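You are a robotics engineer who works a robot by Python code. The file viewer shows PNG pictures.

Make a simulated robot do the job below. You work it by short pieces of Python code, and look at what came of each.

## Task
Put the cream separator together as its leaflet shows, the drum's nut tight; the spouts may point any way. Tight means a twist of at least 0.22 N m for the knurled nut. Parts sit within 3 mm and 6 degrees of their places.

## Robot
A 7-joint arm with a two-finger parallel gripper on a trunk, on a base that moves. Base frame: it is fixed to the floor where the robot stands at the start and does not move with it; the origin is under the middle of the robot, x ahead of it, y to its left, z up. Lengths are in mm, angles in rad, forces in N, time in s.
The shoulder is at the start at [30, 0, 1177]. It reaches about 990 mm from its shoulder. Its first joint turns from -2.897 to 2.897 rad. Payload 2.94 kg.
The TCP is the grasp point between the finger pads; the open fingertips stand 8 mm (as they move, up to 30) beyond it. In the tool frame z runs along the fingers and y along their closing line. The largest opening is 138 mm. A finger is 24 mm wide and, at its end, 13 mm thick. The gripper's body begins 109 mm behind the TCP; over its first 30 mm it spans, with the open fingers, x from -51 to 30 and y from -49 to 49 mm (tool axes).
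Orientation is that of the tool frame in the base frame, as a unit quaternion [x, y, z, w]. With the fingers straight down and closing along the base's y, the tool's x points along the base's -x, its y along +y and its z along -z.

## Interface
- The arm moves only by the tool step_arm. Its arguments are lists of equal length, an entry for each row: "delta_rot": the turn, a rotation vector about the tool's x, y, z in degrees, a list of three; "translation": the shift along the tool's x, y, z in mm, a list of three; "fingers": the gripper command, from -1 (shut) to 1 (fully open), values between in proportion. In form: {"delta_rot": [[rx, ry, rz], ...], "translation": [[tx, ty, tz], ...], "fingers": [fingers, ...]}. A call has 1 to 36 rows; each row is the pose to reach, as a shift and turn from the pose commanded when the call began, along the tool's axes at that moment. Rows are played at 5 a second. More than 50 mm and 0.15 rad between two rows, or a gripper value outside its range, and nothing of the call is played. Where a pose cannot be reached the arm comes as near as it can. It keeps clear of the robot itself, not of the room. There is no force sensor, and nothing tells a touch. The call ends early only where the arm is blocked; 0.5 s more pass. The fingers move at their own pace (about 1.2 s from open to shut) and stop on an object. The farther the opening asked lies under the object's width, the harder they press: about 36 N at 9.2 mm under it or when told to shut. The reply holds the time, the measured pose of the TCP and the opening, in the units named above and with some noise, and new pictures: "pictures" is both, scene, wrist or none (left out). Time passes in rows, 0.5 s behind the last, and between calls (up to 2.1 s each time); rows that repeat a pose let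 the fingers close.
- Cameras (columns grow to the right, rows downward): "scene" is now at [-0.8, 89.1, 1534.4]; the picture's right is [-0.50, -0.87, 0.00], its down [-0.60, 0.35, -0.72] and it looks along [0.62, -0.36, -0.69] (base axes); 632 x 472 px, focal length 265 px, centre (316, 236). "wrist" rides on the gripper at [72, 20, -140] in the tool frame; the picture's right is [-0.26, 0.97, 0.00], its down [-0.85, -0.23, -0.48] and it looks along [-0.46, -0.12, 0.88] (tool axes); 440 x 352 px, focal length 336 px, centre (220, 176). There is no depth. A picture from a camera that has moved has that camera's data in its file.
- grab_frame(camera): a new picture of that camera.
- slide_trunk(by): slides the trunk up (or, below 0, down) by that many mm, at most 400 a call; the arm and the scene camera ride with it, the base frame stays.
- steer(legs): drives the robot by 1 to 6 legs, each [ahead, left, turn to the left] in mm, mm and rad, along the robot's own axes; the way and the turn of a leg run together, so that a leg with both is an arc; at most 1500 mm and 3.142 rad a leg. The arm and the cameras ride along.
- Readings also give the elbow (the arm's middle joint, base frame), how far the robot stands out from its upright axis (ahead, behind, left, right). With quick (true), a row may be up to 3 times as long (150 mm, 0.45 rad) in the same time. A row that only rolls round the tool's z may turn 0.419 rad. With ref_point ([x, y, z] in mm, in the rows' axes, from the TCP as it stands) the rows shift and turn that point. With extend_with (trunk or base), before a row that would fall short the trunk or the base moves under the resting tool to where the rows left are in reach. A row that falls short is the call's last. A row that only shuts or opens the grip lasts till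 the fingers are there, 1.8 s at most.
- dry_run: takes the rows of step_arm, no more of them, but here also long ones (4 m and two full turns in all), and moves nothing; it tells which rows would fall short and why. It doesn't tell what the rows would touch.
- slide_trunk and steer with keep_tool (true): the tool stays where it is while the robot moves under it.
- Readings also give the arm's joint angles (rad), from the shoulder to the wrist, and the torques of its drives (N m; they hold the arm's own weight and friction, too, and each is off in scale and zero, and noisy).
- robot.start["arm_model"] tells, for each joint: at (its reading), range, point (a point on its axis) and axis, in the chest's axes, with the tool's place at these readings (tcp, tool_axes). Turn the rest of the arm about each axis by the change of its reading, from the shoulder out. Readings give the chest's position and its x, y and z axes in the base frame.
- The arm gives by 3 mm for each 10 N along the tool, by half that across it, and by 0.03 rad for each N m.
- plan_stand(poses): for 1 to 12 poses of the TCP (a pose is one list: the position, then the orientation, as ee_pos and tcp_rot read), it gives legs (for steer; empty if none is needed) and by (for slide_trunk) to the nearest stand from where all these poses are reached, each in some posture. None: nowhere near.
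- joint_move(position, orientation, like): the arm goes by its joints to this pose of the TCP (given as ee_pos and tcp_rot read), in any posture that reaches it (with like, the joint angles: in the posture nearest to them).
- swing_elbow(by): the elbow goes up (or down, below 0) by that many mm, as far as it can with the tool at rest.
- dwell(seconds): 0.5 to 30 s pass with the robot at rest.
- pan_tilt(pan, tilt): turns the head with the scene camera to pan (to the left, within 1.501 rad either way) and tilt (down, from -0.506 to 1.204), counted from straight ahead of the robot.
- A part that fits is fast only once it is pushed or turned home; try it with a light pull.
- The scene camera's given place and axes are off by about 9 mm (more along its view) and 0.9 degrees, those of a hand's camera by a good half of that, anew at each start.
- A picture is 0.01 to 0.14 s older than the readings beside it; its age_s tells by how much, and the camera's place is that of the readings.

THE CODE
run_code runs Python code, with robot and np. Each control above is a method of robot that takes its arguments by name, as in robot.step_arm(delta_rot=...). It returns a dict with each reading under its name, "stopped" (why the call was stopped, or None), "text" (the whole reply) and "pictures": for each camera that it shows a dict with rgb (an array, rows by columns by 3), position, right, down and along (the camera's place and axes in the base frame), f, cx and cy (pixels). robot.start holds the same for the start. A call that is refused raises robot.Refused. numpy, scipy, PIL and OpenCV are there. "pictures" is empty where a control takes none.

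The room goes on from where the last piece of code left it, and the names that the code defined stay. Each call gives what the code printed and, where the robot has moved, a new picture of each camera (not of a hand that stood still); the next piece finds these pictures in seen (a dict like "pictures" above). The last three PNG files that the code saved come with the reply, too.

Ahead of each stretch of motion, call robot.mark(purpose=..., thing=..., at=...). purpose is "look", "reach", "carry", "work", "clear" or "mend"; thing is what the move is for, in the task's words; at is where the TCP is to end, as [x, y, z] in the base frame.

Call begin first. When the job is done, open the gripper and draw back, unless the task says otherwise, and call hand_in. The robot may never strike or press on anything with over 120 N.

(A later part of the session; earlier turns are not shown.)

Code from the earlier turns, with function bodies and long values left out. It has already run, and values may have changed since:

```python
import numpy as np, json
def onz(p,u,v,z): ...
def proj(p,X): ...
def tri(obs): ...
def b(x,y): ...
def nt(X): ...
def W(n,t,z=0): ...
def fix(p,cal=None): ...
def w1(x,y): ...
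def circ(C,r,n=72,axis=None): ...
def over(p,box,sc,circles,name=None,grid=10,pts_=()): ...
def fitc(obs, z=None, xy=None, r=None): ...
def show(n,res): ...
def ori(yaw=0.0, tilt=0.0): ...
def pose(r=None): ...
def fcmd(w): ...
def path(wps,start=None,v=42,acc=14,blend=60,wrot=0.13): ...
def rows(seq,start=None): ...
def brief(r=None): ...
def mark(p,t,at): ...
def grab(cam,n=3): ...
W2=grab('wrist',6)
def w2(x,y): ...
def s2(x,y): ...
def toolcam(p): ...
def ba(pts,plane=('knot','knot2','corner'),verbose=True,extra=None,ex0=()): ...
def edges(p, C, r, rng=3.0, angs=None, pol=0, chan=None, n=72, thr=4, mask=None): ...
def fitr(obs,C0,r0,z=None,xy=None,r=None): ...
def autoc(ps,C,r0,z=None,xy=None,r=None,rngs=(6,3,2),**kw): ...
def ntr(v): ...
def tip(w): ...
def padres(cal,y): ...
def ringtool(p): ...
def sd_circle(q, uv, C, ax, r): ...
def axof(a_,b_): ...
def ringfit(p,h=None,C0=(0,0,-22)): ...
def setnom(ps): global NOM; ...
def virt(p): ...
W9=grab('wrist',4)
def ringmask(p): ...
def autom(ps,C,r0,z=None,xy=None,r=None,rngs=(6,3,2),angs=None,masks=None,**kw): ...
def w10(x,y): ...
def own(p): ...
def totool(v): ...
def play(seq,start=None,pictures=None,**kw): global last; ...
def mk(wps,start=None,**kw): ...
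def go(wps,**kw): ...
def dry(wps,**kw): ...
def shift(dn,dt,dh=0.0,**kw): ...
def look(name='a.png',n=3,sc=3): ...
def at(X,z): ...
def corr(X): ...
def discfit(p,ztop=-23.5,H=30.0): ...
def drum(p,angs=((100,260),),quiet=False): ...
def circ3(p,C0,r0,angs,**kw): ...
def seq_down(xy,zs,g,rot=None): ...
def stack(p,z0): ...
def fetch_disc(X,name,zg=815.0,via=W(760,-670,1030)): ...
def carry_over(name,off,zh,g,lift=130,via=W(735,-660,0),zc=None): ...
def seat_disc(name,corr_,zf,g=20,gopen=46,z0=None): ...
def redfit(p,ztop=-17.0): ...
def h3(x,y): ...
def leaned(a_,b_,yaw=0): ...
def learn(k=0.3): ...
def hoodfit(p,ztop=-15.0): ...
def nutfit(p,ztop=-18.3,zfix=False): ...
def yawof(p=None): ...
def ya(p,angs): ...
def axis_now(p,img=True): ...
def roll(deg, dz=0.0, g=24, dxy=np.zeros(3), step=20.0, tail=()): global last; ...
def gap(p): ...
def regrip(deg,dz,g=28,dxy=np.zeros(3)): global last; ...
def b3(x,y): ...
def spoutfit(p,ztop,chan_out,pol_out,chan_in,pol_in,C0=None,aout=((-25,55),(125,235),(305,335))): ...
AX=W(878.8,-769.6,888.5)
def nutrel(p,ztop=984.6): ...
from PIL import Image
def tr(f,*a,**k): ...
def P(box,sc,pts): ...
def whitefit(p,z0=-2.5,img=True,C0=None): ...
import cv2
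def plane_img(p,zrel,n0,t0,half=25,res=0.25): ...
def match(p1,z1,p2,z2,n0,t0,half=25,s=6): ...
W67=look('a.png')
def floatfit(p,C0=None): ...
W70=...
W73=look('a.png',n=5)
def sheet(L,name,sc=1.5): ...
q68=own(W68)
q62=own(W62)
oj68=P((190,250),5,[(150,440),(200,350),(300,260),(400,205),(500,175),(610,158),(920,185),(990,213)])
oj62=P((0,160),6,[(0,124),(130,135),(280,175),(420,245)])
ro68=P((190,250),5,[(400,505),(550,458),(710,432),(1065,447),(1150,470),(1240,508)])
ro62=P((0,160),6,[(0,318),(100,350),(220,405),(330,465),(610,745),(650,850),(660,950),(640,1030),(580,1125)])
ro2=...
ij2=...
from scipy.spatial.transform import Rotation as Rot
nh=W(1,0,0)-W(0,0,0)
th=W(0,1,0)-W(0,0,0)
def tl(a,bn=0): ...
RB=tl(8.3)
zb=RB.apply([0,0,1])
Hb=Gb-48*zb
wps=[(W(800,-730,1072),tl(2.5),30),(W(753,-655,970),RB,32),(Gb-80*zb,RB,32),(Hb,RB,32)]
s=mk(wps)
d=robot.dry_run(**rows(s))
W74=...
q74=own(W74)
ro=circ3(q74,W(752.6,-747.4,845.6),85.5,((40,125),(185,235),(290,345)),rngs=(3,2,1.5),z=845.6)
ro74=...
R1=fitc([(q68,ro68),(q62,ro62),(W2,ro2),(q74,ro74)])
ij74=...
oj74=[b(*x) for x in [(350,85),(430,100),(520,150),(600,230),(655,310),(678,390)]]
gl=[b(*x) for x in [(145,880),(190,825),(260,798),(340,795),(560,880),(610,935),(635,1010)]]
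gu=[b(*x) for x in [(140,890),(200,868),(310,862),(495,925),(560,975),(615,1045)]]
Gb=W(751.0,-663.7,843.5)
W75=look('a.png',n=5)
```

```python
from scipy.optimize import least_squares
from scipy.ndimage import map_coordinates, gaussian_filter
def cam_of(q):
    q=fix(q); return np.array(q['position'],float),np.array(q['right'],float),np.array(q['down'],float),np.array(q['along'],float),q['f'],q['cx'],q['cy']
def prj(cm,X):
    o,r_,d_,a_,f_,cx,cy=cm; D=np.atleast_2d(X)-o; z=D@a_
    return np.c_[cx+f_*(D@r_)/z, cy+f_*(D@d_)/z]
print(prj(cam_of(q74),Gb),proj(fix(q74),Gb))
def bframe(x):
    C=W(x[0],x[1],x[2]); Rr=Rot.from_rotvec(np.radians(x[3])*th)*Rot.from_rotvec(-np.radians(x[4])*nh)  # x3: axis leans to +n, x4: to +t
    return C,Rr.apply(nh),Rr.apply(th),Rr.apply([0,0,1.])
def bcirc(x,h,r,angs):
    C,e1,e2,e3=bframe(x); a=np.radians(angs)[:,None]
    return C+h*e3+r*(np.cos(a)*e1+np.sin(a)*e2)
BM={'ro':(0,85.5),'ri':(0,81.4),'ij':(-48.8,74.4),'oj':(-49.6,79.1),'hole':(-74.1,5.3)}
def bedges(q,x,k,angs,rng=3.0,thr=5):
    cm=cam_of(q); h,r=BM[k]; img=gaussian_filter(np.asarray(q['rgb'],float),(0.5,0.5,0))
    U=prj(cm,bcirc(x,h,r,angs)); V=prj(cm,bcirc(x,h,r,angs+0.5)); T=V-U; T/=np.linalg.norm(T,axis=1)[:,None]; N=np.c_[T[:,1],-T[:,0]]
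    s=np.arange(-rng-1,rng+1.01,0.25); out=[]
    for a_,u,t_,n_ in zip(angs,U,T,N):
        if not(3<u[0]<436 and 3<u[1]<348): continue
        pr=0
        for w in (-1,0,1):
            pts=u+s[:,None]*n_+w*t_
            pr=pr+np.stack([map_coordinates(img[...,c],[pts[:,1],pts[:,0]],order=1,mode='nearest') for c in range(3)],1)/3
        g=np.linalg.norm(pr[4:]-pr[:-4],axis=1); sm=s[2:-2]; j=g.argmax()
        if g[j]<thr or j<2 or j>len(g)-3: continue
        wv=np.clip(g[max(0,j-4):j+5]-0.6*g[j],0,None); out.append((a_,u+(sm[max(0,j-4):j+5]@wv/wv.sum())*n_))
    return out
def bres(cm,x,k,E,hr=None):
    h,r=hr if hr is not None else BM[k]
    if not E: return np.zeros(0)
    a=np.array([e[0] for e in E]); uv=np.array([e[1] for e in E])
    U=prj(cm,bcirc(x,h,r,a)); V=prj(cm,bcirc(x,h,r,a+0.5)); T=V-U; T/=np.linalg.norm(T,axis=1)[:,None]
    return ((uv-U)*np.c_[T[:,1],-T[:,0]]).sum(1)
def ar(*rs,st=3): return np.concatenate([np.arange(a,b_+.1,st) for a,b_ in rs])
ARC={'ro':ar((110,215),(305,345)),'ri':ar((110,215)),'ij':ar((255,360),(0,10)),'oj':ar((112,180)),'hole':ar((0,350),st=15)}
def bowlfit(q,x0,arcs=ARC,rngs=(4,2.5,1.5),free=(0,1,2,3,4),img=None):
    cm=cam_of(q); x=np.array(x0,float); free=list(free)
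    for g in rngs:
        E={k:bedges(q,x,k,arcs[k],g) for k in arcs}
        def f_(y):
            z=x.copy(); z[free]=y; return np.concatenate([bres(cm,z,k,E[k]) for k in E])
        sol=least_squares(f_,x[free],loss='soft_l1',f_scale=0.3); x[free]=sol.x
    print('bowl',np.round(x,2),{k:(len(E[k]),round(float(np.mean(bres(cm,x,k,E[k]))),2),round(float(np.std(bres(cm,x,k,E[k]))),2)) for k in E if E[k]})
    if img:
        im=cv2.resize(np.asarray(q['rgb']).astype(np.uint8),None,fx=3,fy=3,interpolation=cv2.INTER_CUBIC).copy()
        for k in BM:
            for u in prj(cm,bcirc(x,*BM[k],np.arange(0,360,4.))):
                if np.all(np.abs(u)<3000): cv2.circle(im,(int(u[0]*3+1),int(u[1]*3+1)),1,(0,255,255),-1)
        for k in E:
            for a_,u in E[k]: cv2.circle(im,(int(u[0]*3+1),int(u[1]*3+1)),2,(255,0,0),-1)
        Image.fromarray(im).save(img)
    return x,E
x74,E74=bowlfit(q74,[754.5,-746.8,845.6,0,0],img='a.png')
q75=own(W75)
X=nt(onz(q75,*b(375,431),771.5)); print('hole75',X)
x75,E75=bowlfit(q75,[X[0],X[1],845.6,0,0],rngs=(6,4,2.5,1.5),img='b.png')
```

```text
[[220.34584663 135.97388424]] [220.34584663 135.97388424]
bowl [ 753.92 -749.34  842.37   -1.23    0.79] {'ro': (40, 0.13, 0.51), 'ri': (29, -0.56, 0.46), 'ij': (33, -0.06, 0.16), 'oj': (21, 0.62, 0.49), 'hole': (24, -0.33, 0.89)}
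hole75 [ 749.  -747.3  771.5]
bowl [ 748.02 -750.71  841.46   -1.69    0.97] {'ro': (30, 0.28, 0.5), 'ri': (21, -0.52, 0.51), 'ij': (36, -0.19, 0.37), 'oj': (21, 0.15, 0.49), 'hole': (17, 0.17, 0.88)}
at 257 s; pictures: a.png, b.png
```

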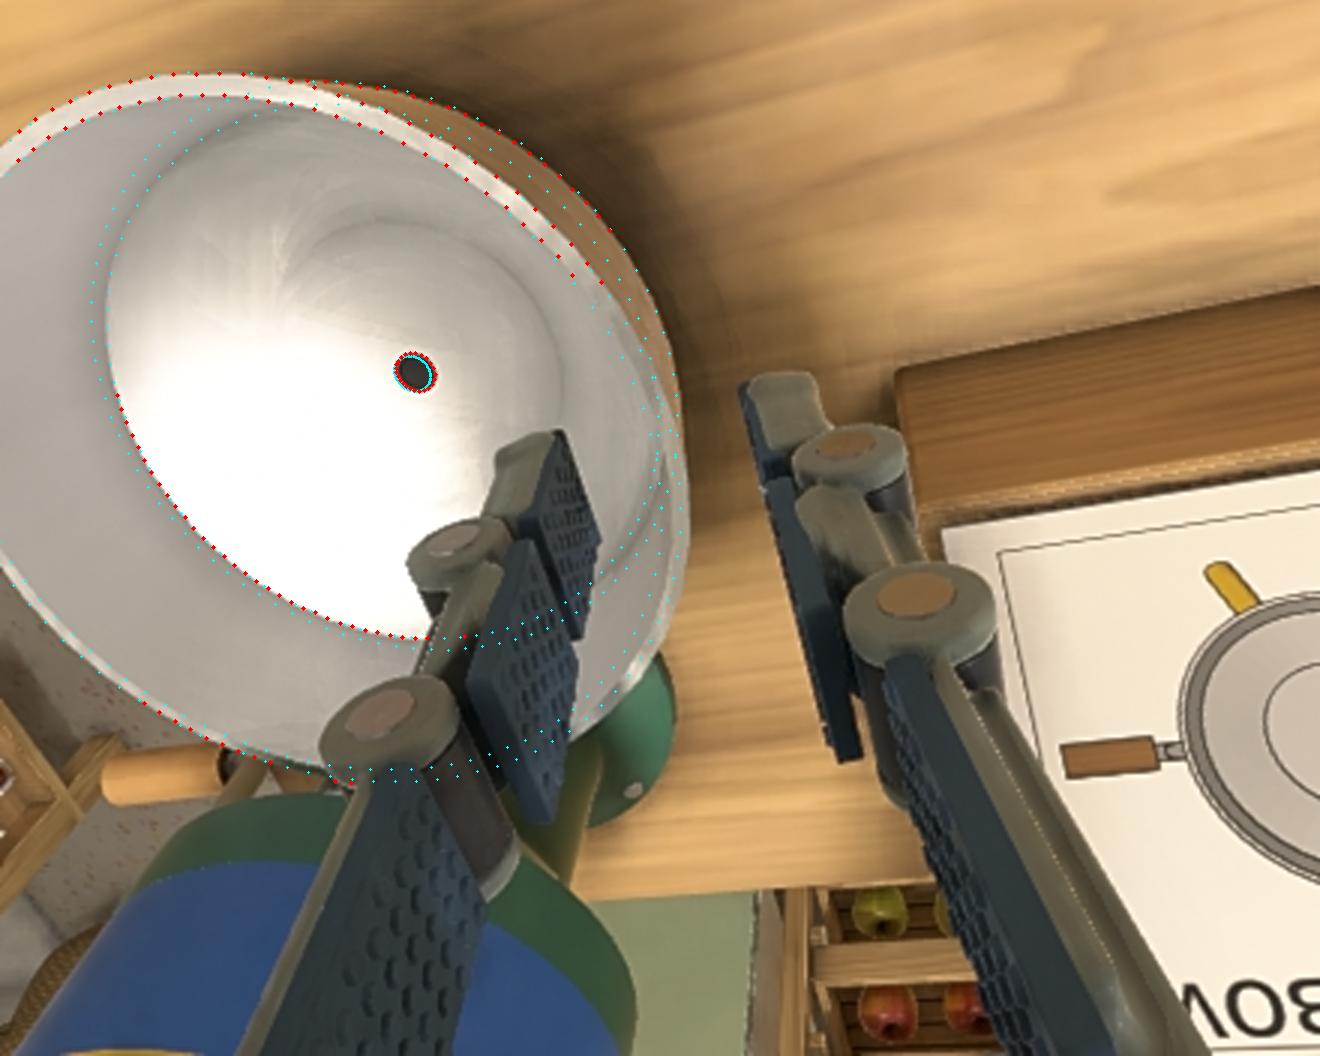

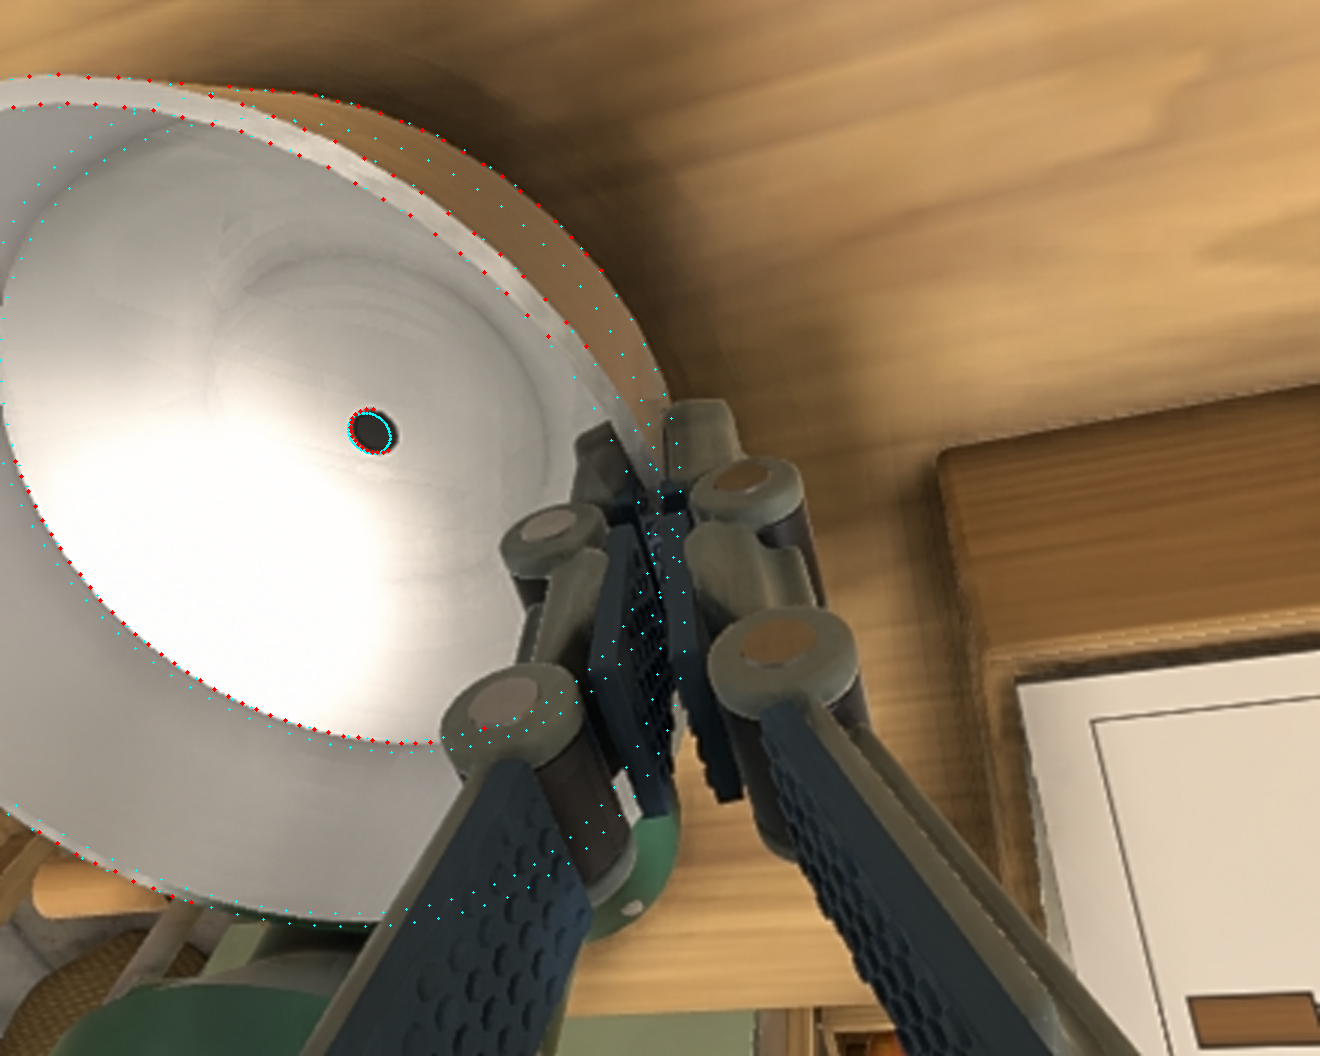

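```python
ARC={'ro':ar((110,222)),'ri':ar((110,222)),'ij':ar((255,355)),'oj':ar((112,175)),'hole':ar((0,350),st=15)}
ARC74=dict(ARC); ARC74['ro']=ar((40,70),(110,222),(305,335)); 
cm=cam_of(q74); x=np.array([754.5,-746.8,845.6,0,0]); BM['hole']=(-74.1,5.2)
for it,g in enumerate([3,2,1.5,1.2]):
    E={k:bedges(q74,x,k,ARC74[k],g) for k in ARC74}
    def un(y): 
        return np.array([y[0],y[1],y[2],0,0]),{'ro':(0,y[3]),'ri':(0,y[4]),'ij':(y[5],y[6]),'oj':(y[7],y[8]),'hole':(771.5-y[2],y[9])}
    def f_(y):
        xx,M=un(y); return np.concatenate([bres(cm,xx,k,E[k],M[k]) for k in E])
    y0=[*x[:3],BM['ro'][1],BM['ri'][1],*BM['ij'],*BM['oj'],BM['hole'][1]]
    sol=least_squares(f_,y0,loss='soft_l1',f_scale=0.3); x,M=un(sol.x); BM.update(M)
    print(np.round(sol.x,2),np.std(f_(sol.x)).round(2))
x74,E74=bowlfit(q74,x,arcs=ARC,rngs=(2,1.5),img='a.png')
X=nt(onz(q75,*b(375,431),771.5))
x75,E75=bowlfit(q75,[X[0],X[1],x[2],0,0],arcs=ARC,rngs=(6,4,2.5,1.5),img='b.png')
```

```text
[ 754.42 -747.52  844.72   85.73   82.14  -45.     72.43  -44.92   78.9     5.59] 0.25
[ 754.41 -747.52  844.72   85.73   82.14  -44.6    72.06  -45.58   78.73    5.62] 0.23
[ 754.41 -747.52  844.72   85.73   82.13  -44.25   71.72  -45.67   78.7     5.61] 0.22
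[ 754.41 -747.52  844.72   85.73   82.13  -44.28   71.76  -45.93   78.63    5.62] 0.18
bowl [ 754.44 -747.52  844.63    0.05    0.08] {'ro': (29, -0.01, 0.18), 'ri': (30, -0.02, 0.21), 'ij': (32, 0.0, 0.12), 'oj': (19, 0.02, 0.19), 'hole': (24, -0.0, 0.06)}
bowl [ 748.31 -748.48  844.09   -0.27   -0.18] {'ro': (21, -0.07, 0.29), 'ri': (20, -0.02, 0.28), 'ij': (34, 0.04, 0.17), 'oj': (21, -0.08, 0.3), 'hole': (24, -0.14, 0.22)}
at 257 s; pictures: a.png, b.png
```

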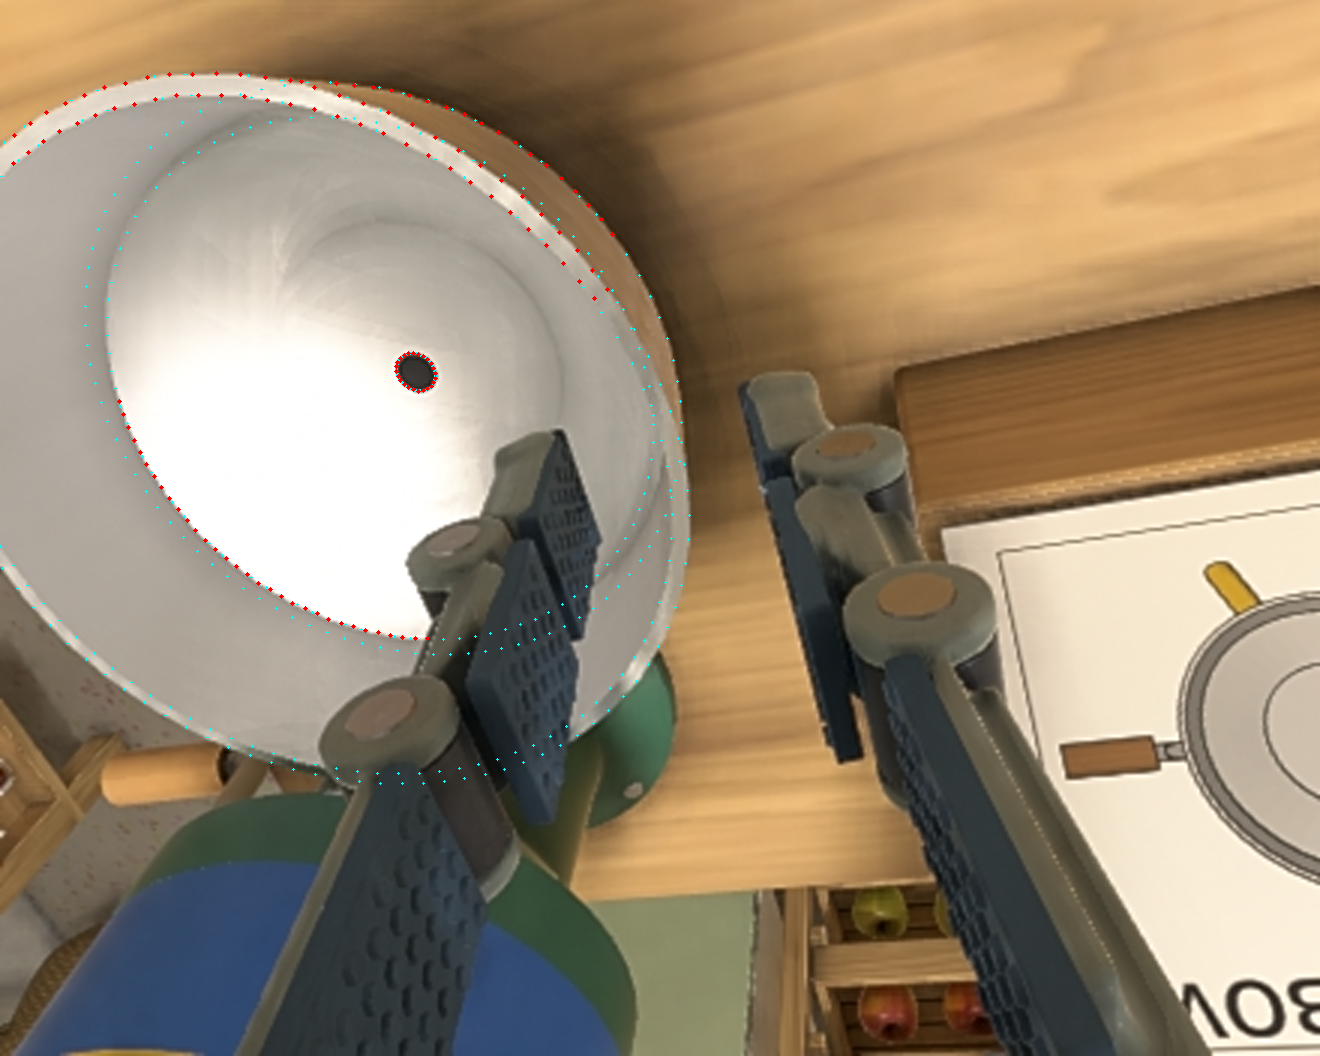

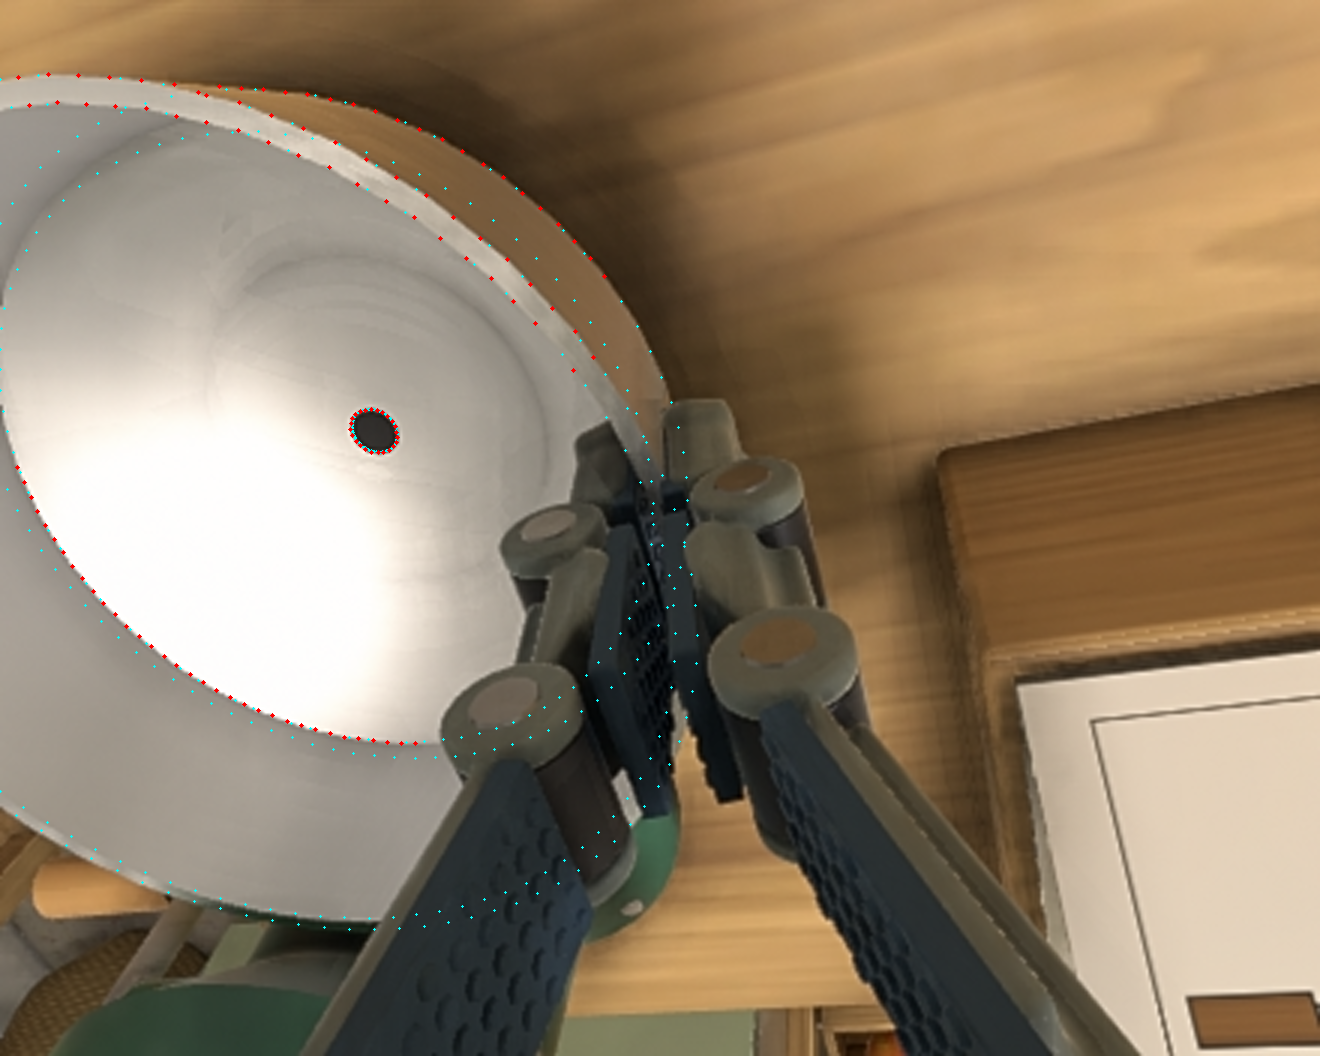

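```python
s=[(W(*p_),RB,0) for p_ in [(750,-663.5,847),(745,-663,852),(733,-661.5,857),(719,-660,865),(710,-659,880),(708,-659,895)]]
mark('carry','metal bowl',s[-1][0])
play(s)
W76=look('a.png',n=5)
q76=own(W76); T76=nt(W76['pose'][0])
x76,E76=bowlfit(q76,[T76[0]-1.9,T76[1]-83.1,T76[2]+1.6,0,0],arcs=ARC,rngs=(8,5,3,1.5),img='b.png')
print('rel',np.round(x76[:3]-T76,2))
```

```text
t 258.4 tcp [ 707.3 -659.9  896.4] yaw 0.03 lean n -0.18 t -8.04 grip 1.6 stopped None
   q [-0.099, 0.808, -0.103, 1.806, -0.133, 0.541, 0.138] tau [0.18, -14.96, -2.31, -5.07, -0.16, 0.22, 0.13] chest [ 188.4 -628.5 1224.2] hd -0.358
   meas-cmd [-0.7 -0.9  1.4]
bowl [ 705.45 -743.98  894.6    -0.38   -2.49] {'ro': (21, -0.02, 0.24), 'ri': (22, -0.03, 0.26), 'ij': (34, 0.05, 0.13), 'oj': (21, -0.03, 0.28), 'hole': (24, -0.16, 0.2)}
rel [ -1.85 -84.08  -1.8 ]
at 258 s; pictures: scene, wrist, a.png, b.png
```

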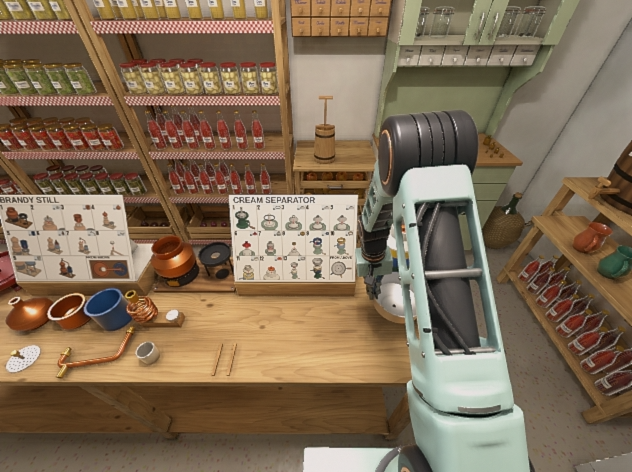

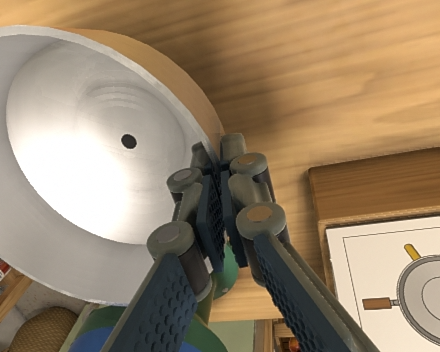

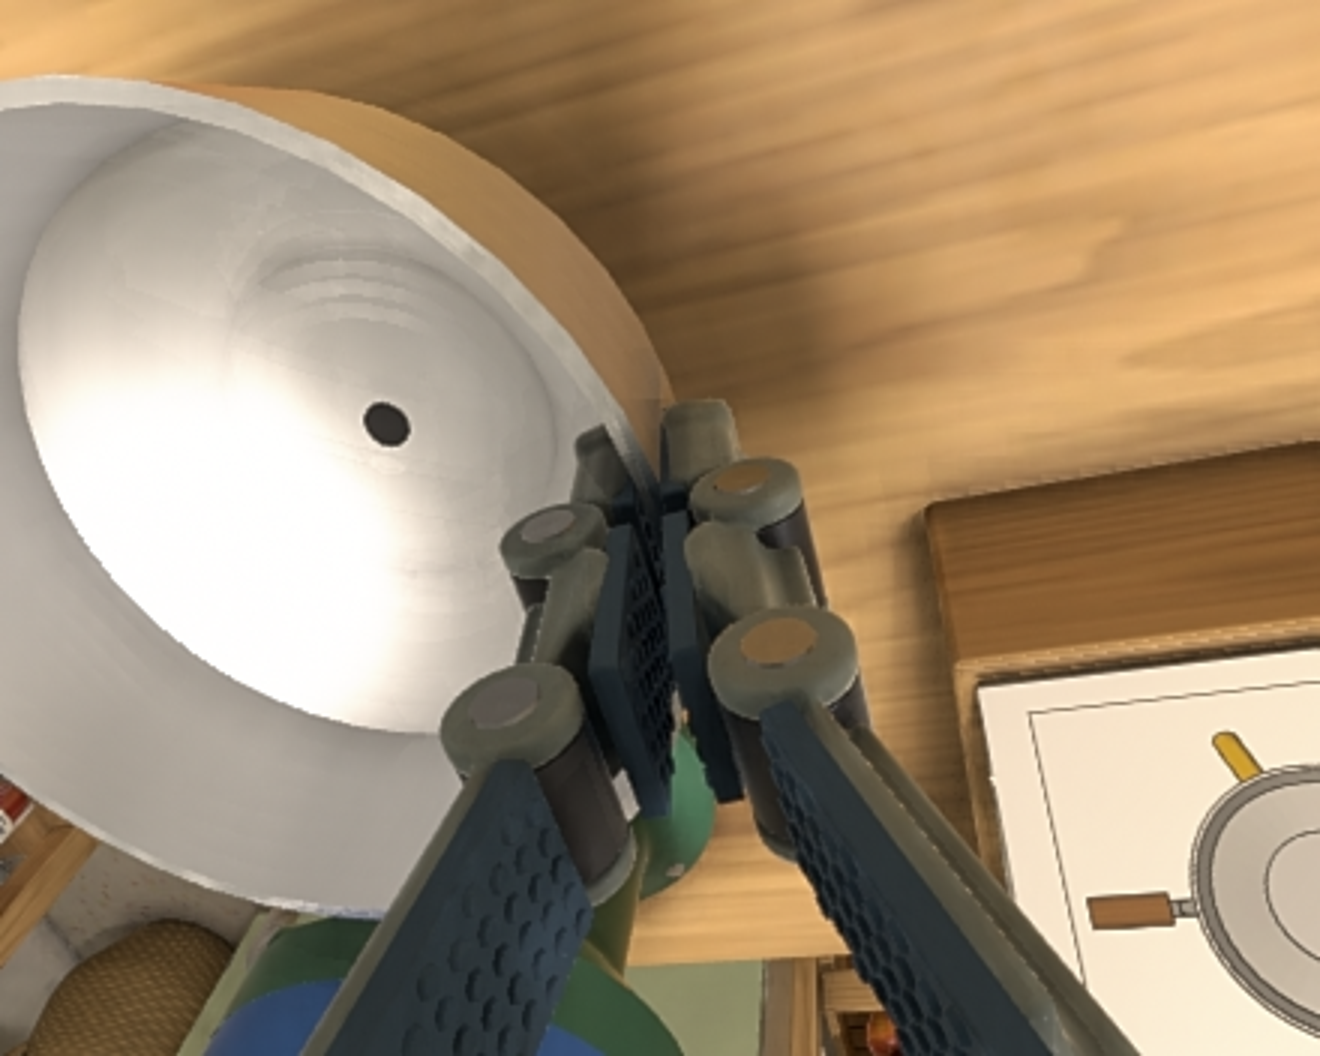

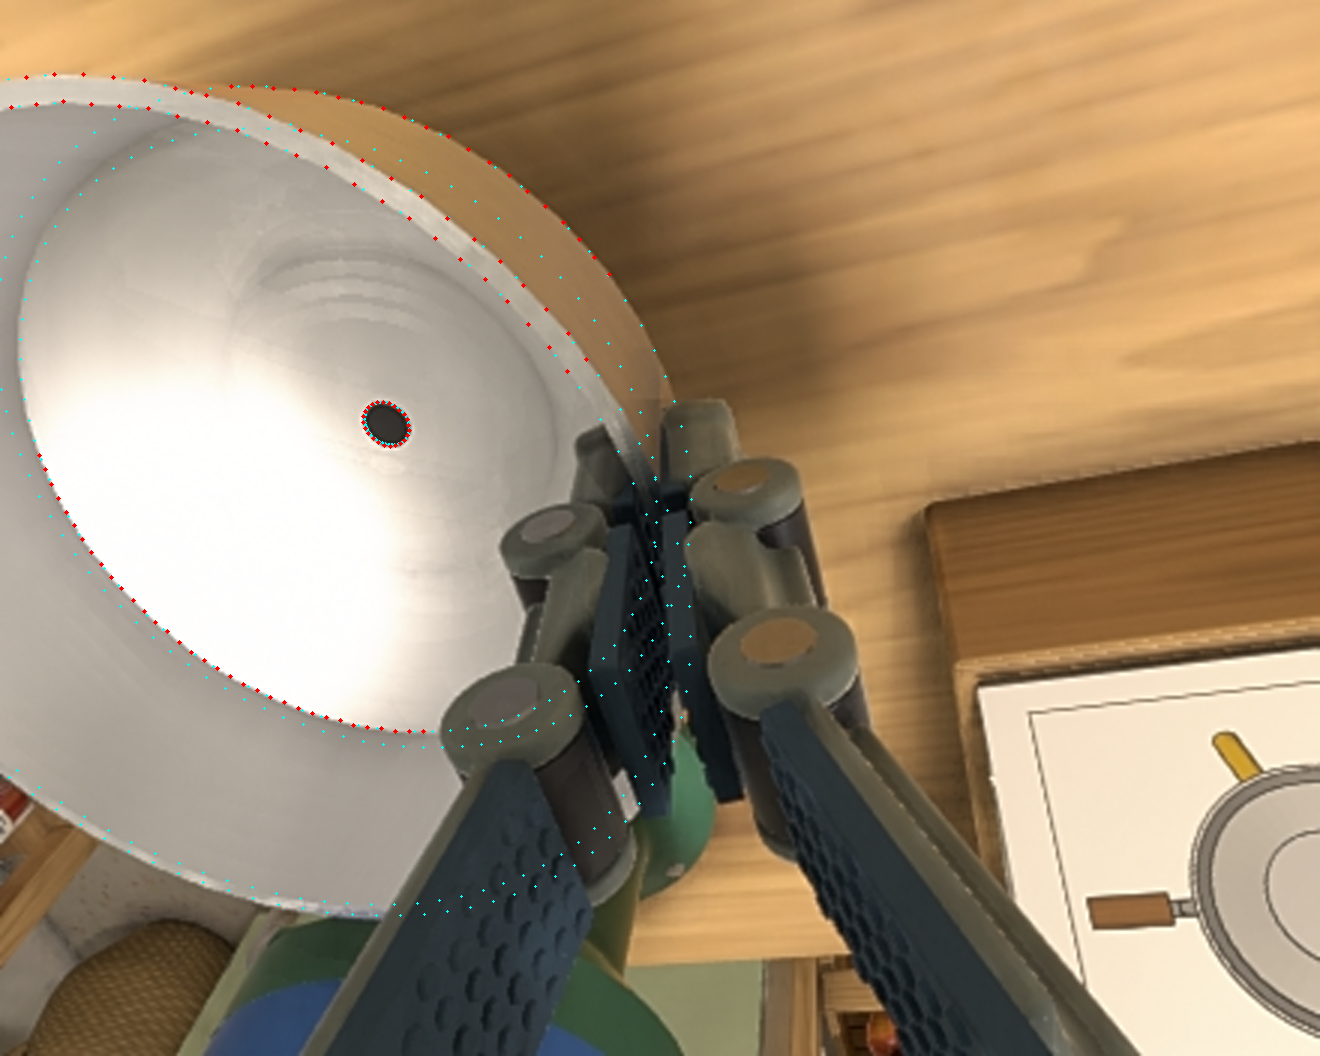

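```python
RB2=tl(10.7,0.3)
Tb=W(881.8,-685.2)
wps=[(W(708,-662,1040),RB2,0),(W(742,-674,1126),RB2,0),(W(810,-683,1134),RB2,0),(at(Tb,1131),RB2,0),(at(Tb,1119),RB2,0)]
s=mk(wps,v=34,acc=9)
print([tuple(np.round(nt(x[0])).astype(int).tolist()) for x in s])
d=robot.dry_run(**rows(s)); print(d['text'][:200])
if 'every row' in d['text']:
    mark('carry','metal bowl',at(Tb,1119))
    play(s)
    W77=look('a.png',n=6)
    q77=own(W77); T77=nt(W77['pose'][0])
    x77,E77=bowlfit(q77,[T77[0]-1.9,T77[1]-84.1,T77[2]+1.6,0,0],arcs=ARC,rngs=(5,3,1.5),img='b.png')
    print('rel',np.round(x77[:3]-T77,2))
```

```text
[(708, -659, 903), (708, -660, 920), (708, -660, 945), (708, -661, 976), (708, -661, 1007), (712, -663, 1038), (720, -666, 1069), (731, -670, 1098), (750, -675, 1121), (780, -679, 1130), (811, -682, 1133), (842, -684, 1133), (867, -685, 1132), (882, -685, 1127), (882, -685, 1119)]
every row is in reach
t 261.8 tcp [ 880.4 -686.6 1118.2] yaw 0.03 lean n -0.53 t -10.64 grip 1.6 stopped None
   q [-0.031, 0.953, -0.108, 0.771, -0.099, 1.421, -0.017] tau [-0.1, -20.04, -1.93, -8.2, -0.51, 0.11, 0.02] chest [ 188.6 -628.4 1224.2] hd -0.358
   meas-cmd [-1.4 -1.4 -0.8]
bowl [ 878.57 -770.76 1120.04   -0.09    0.1 ] {'ro': (21, -0.04, 0.24), 'ri': (22, -0.02, 0.26), 'ij': (34, 0.03, 0.13), 'oj': (19, 0.05, 0.36), 'hole': (24, -0.2, 0.17)}
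rel [ -1.83 -84.16   1.84]
at 262 s; pictures: scene, wrist, a.png, b.png
```

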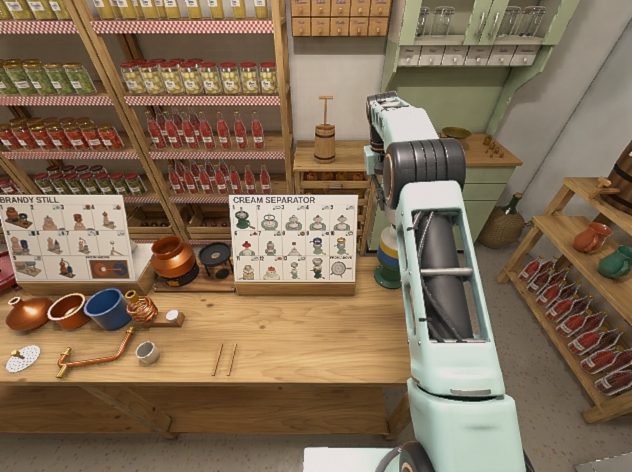

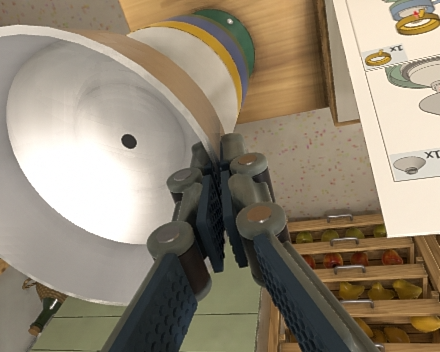

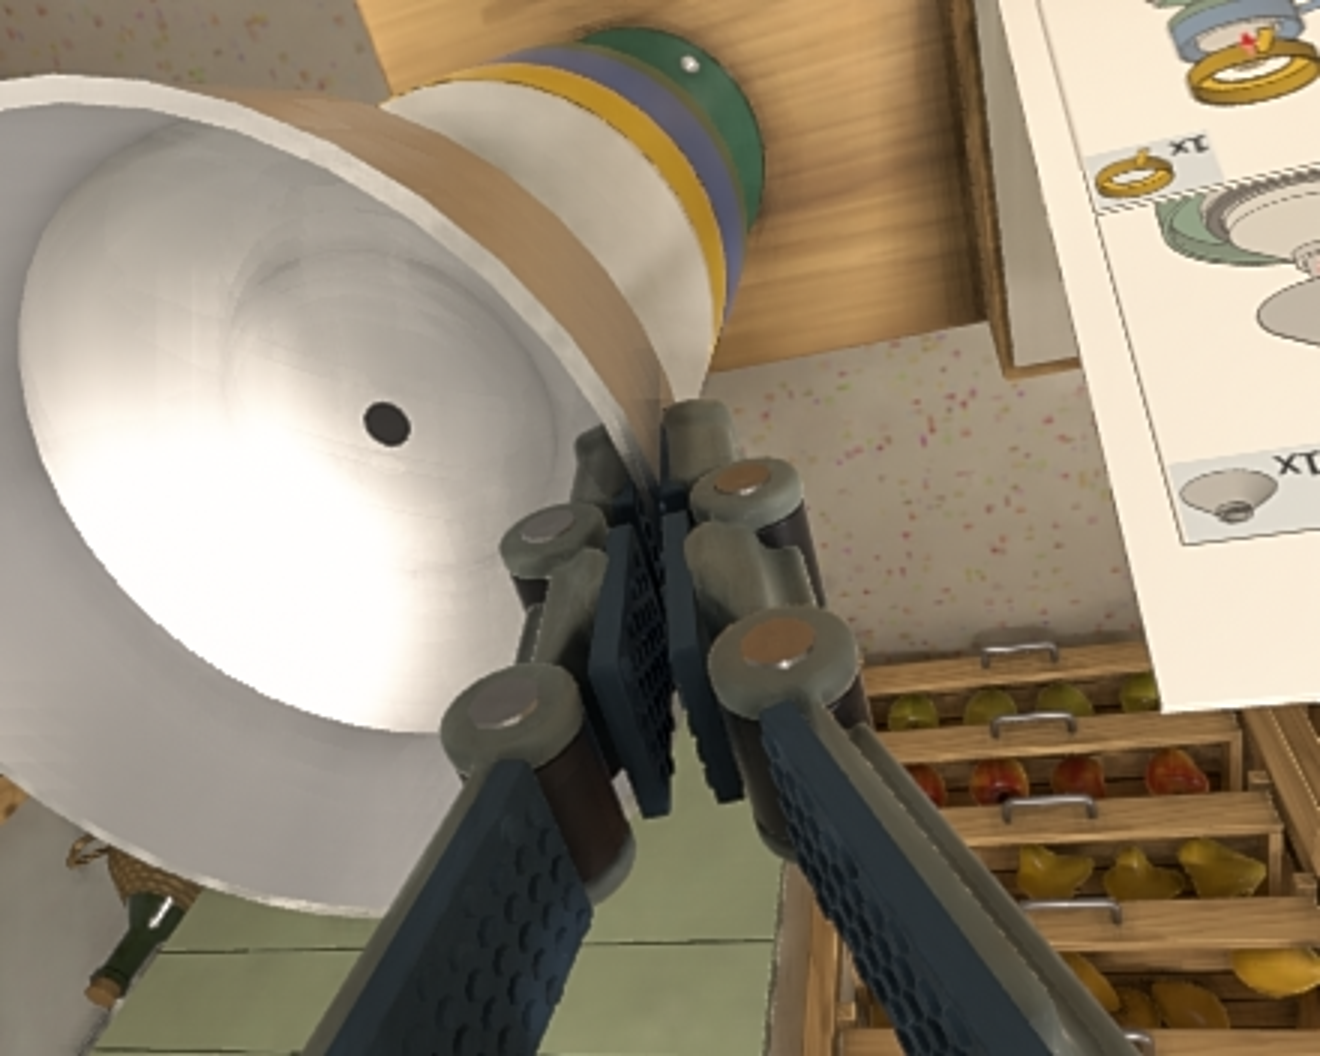

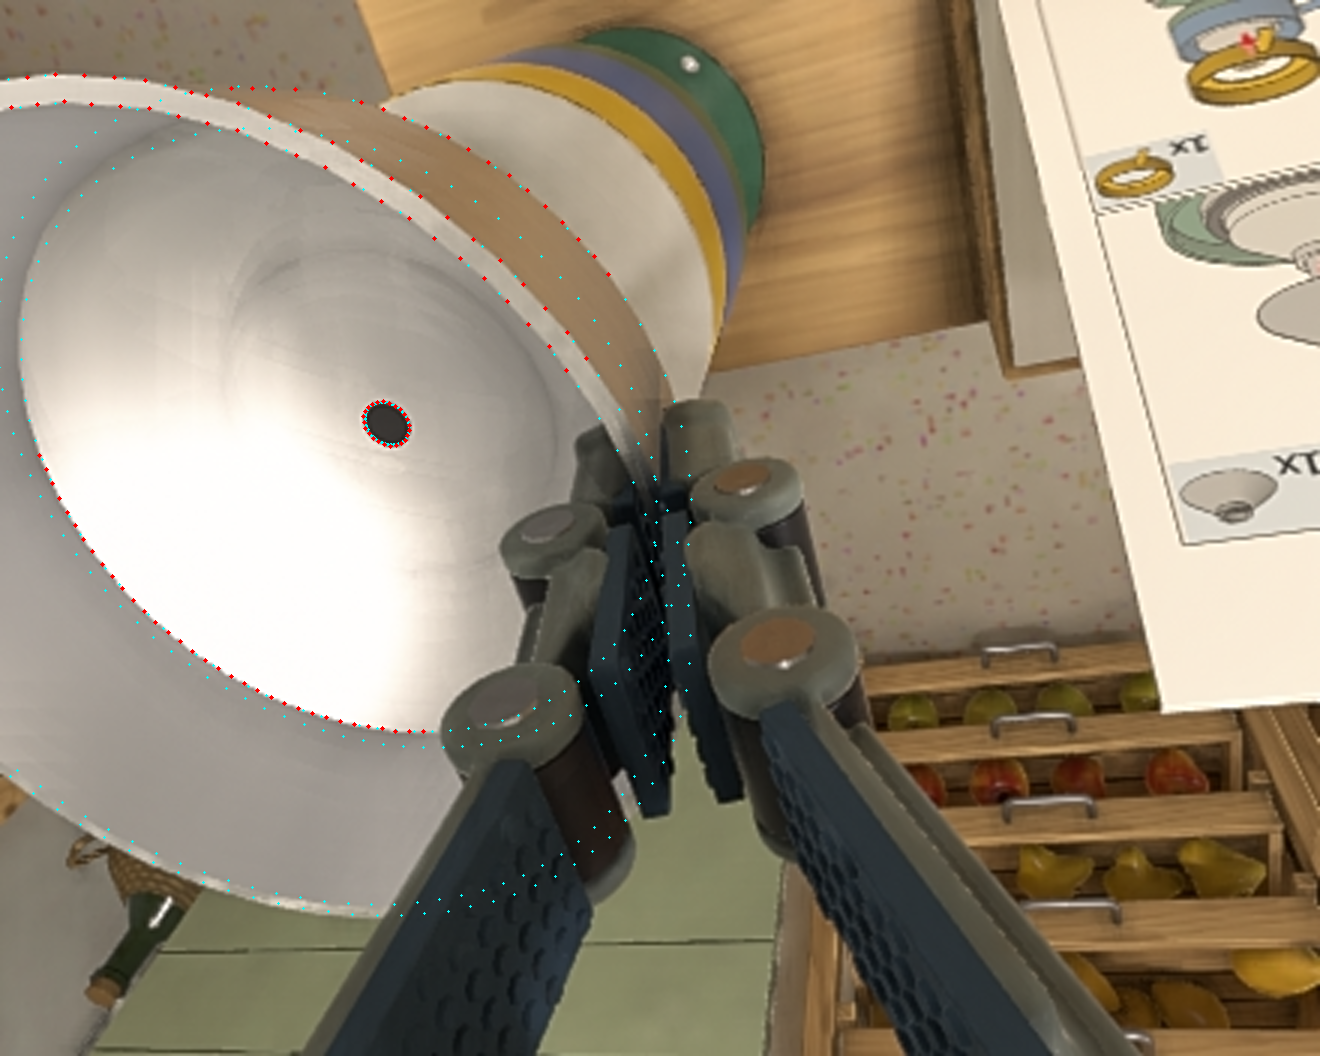

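```python
def stackfit(q,img=None):
    out=[]
    for nm,z,ch in [('white/yellow',969.3,(-0.3,-0.3,1)),('yellow/blue',934.5,(1,0,-1))]:
        r_=circ3(q,W(879.3,-769.8,z),66,((95,185),),r=66,z=z,rngs=(3,2,1.5),chan=ch); show(nm,r_); out.append(r_)
        r2_=circ3(q,r_[0],66,((90,190),),r=66,rngs=(2,1.5),chan=ch); show('   free z',r2_)
    if img: over(q,(115,0,265,140),9,[(o[0],66) for o in out],img)
    return out
sf=stackfit(q77,'a.png')
```

```text
white/yellow [ 878.9 -767.4  969.3] D 132 rms 0.15
   free z [ 879.1 -768.3  966. ] D 132 rms 0.12
yellow/blue [ 878.3 -768.2  934.5] D 132 rms 0.13
   free z [ 879.  -770.3  925.4] D 132 rms 0.1
at 262 s; pictures: a.png
```

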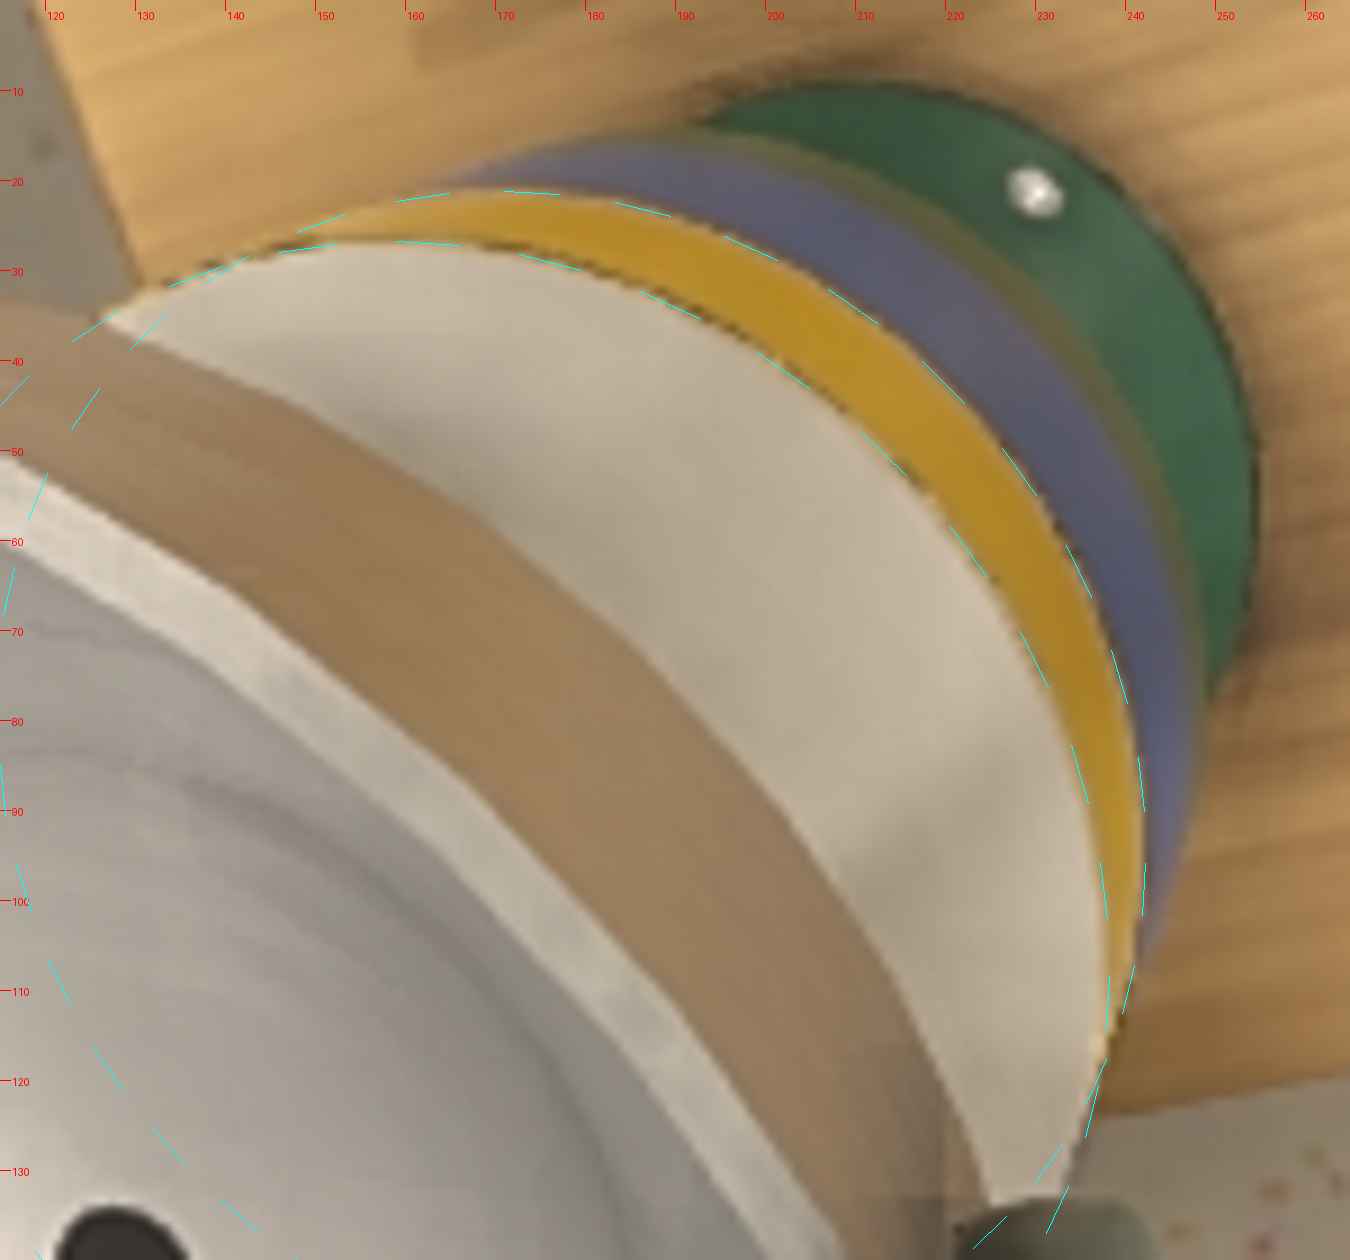

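```python
def plane_own(q,z,n0,t0,half=25,res=0.25):
    cm=cam_of(q); g=np.arange(-half,half,res)
    N,T=np.meshgrid(g+n0,g+t0,indexing='ij')
    Pw=N[...,None]*nh+T[...,None]*th+np.array([0,0,z])
    uv=prj(cm,Pw.reshape(-1,3)).reshape(len(g),len(g),2).astype(np.float32)
    return cv2.remap(np.asarray(q['rgb'],np.float32),uv[...,0],uv[...,1],cv2.INTER_CUBIC)
def matcho(q1,q2,z,n0,t0,half=15,s=8):
    A=plane_own(q1,z,n0,t0,half); B=plane_own(q2,z,n0,t0,half+s)
    m=cv2.matchTemplate(B,A,cv2.TM_CCOEFF_NORMED); i,j=np.unravel_index(m.argmax(),m.shape)
    return (i*0.25-s,j*0.25-s,round(float(m.max()),3))
q73=own(W73); q67=own(W67); q70=own(W70)
for nm,qq,u1,u2 in [('77',q77,(358,5),(386,95)),('73',q73,(340,10),(405,185)),('67',q67,(330,10),(408,205))]:
    print(nm,'right edge',np.round(nt(onz(qq,*b(*u1),758.8)),1),np.round(nt(onz(qq,*b(*u2),758.8)),1))
print('corner far 77',np.round(nt(onz(q77,*b(988,322),758.8)),1),'73',np.round(nt(onz(q73,*b(1032,329),758.8)),1))
for qq,nm in [(q73,'73'),(q70,'70')]: print(nm,matcho(qq,q77,758.8,987,-617), matcho(qq,q77,758.8,880,-640,half=20))
for z,r_ in [(893,66),(873.6,66)]:
    show('z%d'%z,circ3(q77,W(878.6,-768.2,z),r_,((100,160),),r=r_,z=z,rngs=(2,1.5,1.2),chan=(0,-1,1) if z>880 else (1,-1,0)))
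pl=circ3(q77,W(878.6,-768.2,765),70,((85,175),),z=765,rngs=(6,3,2),chan=(1,-1,0)); show('plate',pl)
print('bolt',tri([(q74,*b(634,791)),(q75,*b(633,907)),(q76,*b(676,869)),(q62,125.2,343.5)]))
Bt=tri([(q74,*b(634,791)),(q75,*b(633,907)),(q76,*b(676,869)),(q62,125.2,343.5)])[0]; print(nt(Bt), nt(onz(q77,229.4,20.7,Bt[2])))
for nm,qq in [('73',q73),('70',q70),('67',q67)]:
    show(nm+' flange',circ3(qq,W(879.4,-770,970.5),66,((70,290),),r=66,rngs=(2.5,1.5,1.2)))
S12=grab('scene',6)
```

```text
77 right edge [ 775.2 -875.9  758.8] [ 814.7 -878.3  758.8]
73 right edge [ 778.9 -876.7  758.8] [ 849.3 -877.   758.8]
67 right edge [ 775.4 -877.4  758.8] [ 852.9 -875.8  758.8]
corner far 77 [ 985.9 -616.7  758.8] 73 [ 986.5 -618.3  758.8]
73 (-1.75, -6.5, 0.895) (-1.25, -0.5, 0.996)
70 (-3.0, -6.5, 0.892) (-2.25, -0.25, 0.996)
z893 [ 878.2 -767.6  893. ] D 132 rms 0.07
z873 [ 878.  -767.9  873.6] D 132 rms 0.15
plate [ 877.2 -767.   765. ] D 121.6 rms 0.05
bolt (array([  609.62058872, -1006.68860973,   768.08932087]), [array([-0.8, -0.5]), array([ 0.8, -0. ]), array([-0.6, -0.6]), array([0.6, 1.1])])
[ 921.5 -732.   768.1] [ 836.8 -729.2  768.1]
73 flange [ 879.2 -768.9  971.2] D 132 rms 0.1
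70 flange [ 880.1 -769.7  972.3] D 132 rms 0.12
67 flange [ 878.7 -769.8  970.3] D 132 rms 0.13
at 262 s; pictures: none, as the robot has not moved
```

```python
Tb=W(881.8,-682.6)
mark('carry','metal bowl',at(Tb,1112))
play([(at(Tb,z),RB2,0) for z in [1116,1112]])
W78=look('a.png',n=6)
q78=own(W78); T78=nt(W78['pose'][0])
x78,E78=bowlfit(q78,[T78[0]-1.9,T78[1]-84.1,T78[2]+1.8,0,0],arcs=ARC,rngs=(4,2.5,1.5))
print('rel',np.round(x78[:3]-T78,2))
def stackfit(q,img=None,C=(878.8,-767.8)):
    out=[]
    for nm,z,ch,an in [('white/yellow',970.5,(-0.3,-0.3,1),(90,188)),('yellow/blue',934.5,(1,0,-1),(95,180)),('blue/green',893,(0,-1,1),(100,160))]:
        r_=circ3(q,W(*C,z),66,(an,),r=65.9,z=z,rngs=(3,2,1.5),chan=ch); show(nm,r_); out.append(r_)
    if img: over(q,(115,0,265,140),9,[(o[0],66) for o in out],img)
    return out
sf=stackfit(q78,'b.png')
```

```text
t 262.5 tcp [ 881.9 -684.4 1111.7] yaw 0.00 lean n -0.28 t -10.71 grip 1.6 stopped None
   q [-0.038, 0.958, -0.108, 0.784, -0.101, 1.405, -0.009] tau [1.08, -20.22, -2.12, -8.26, -0.34, 0.16, 0.06] chest [ 188.6 -628.5 1224.2] hd -0.358
   meas-cmd [ 0.1 -1.8 -0.3]
bowl [ 880.02 -768.59 1113.7    -0.33    0.16] {'ro': (21, -0.03, 0.24), 'ri': (22, -0.03, 0.26), 'ij': (34, 0.03, 0.13), 'oj': (21, 0.02, 0.37), 'hole': (24, -0.19, 0.16)}
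rel [ -1.88 -84.19   2.  ]
white/yellow [ 880.1 -769.   970.5] D 131.8 rms 0.23
yellow/blue [ 879.6 -770.3  934.5] D 131.8 rms 0.12
blue/green [ 879.6 -769.7  893. ] D 131.8 rms 0.13
at 263 s; pictures: scene, wrist, a.png, b.png
```

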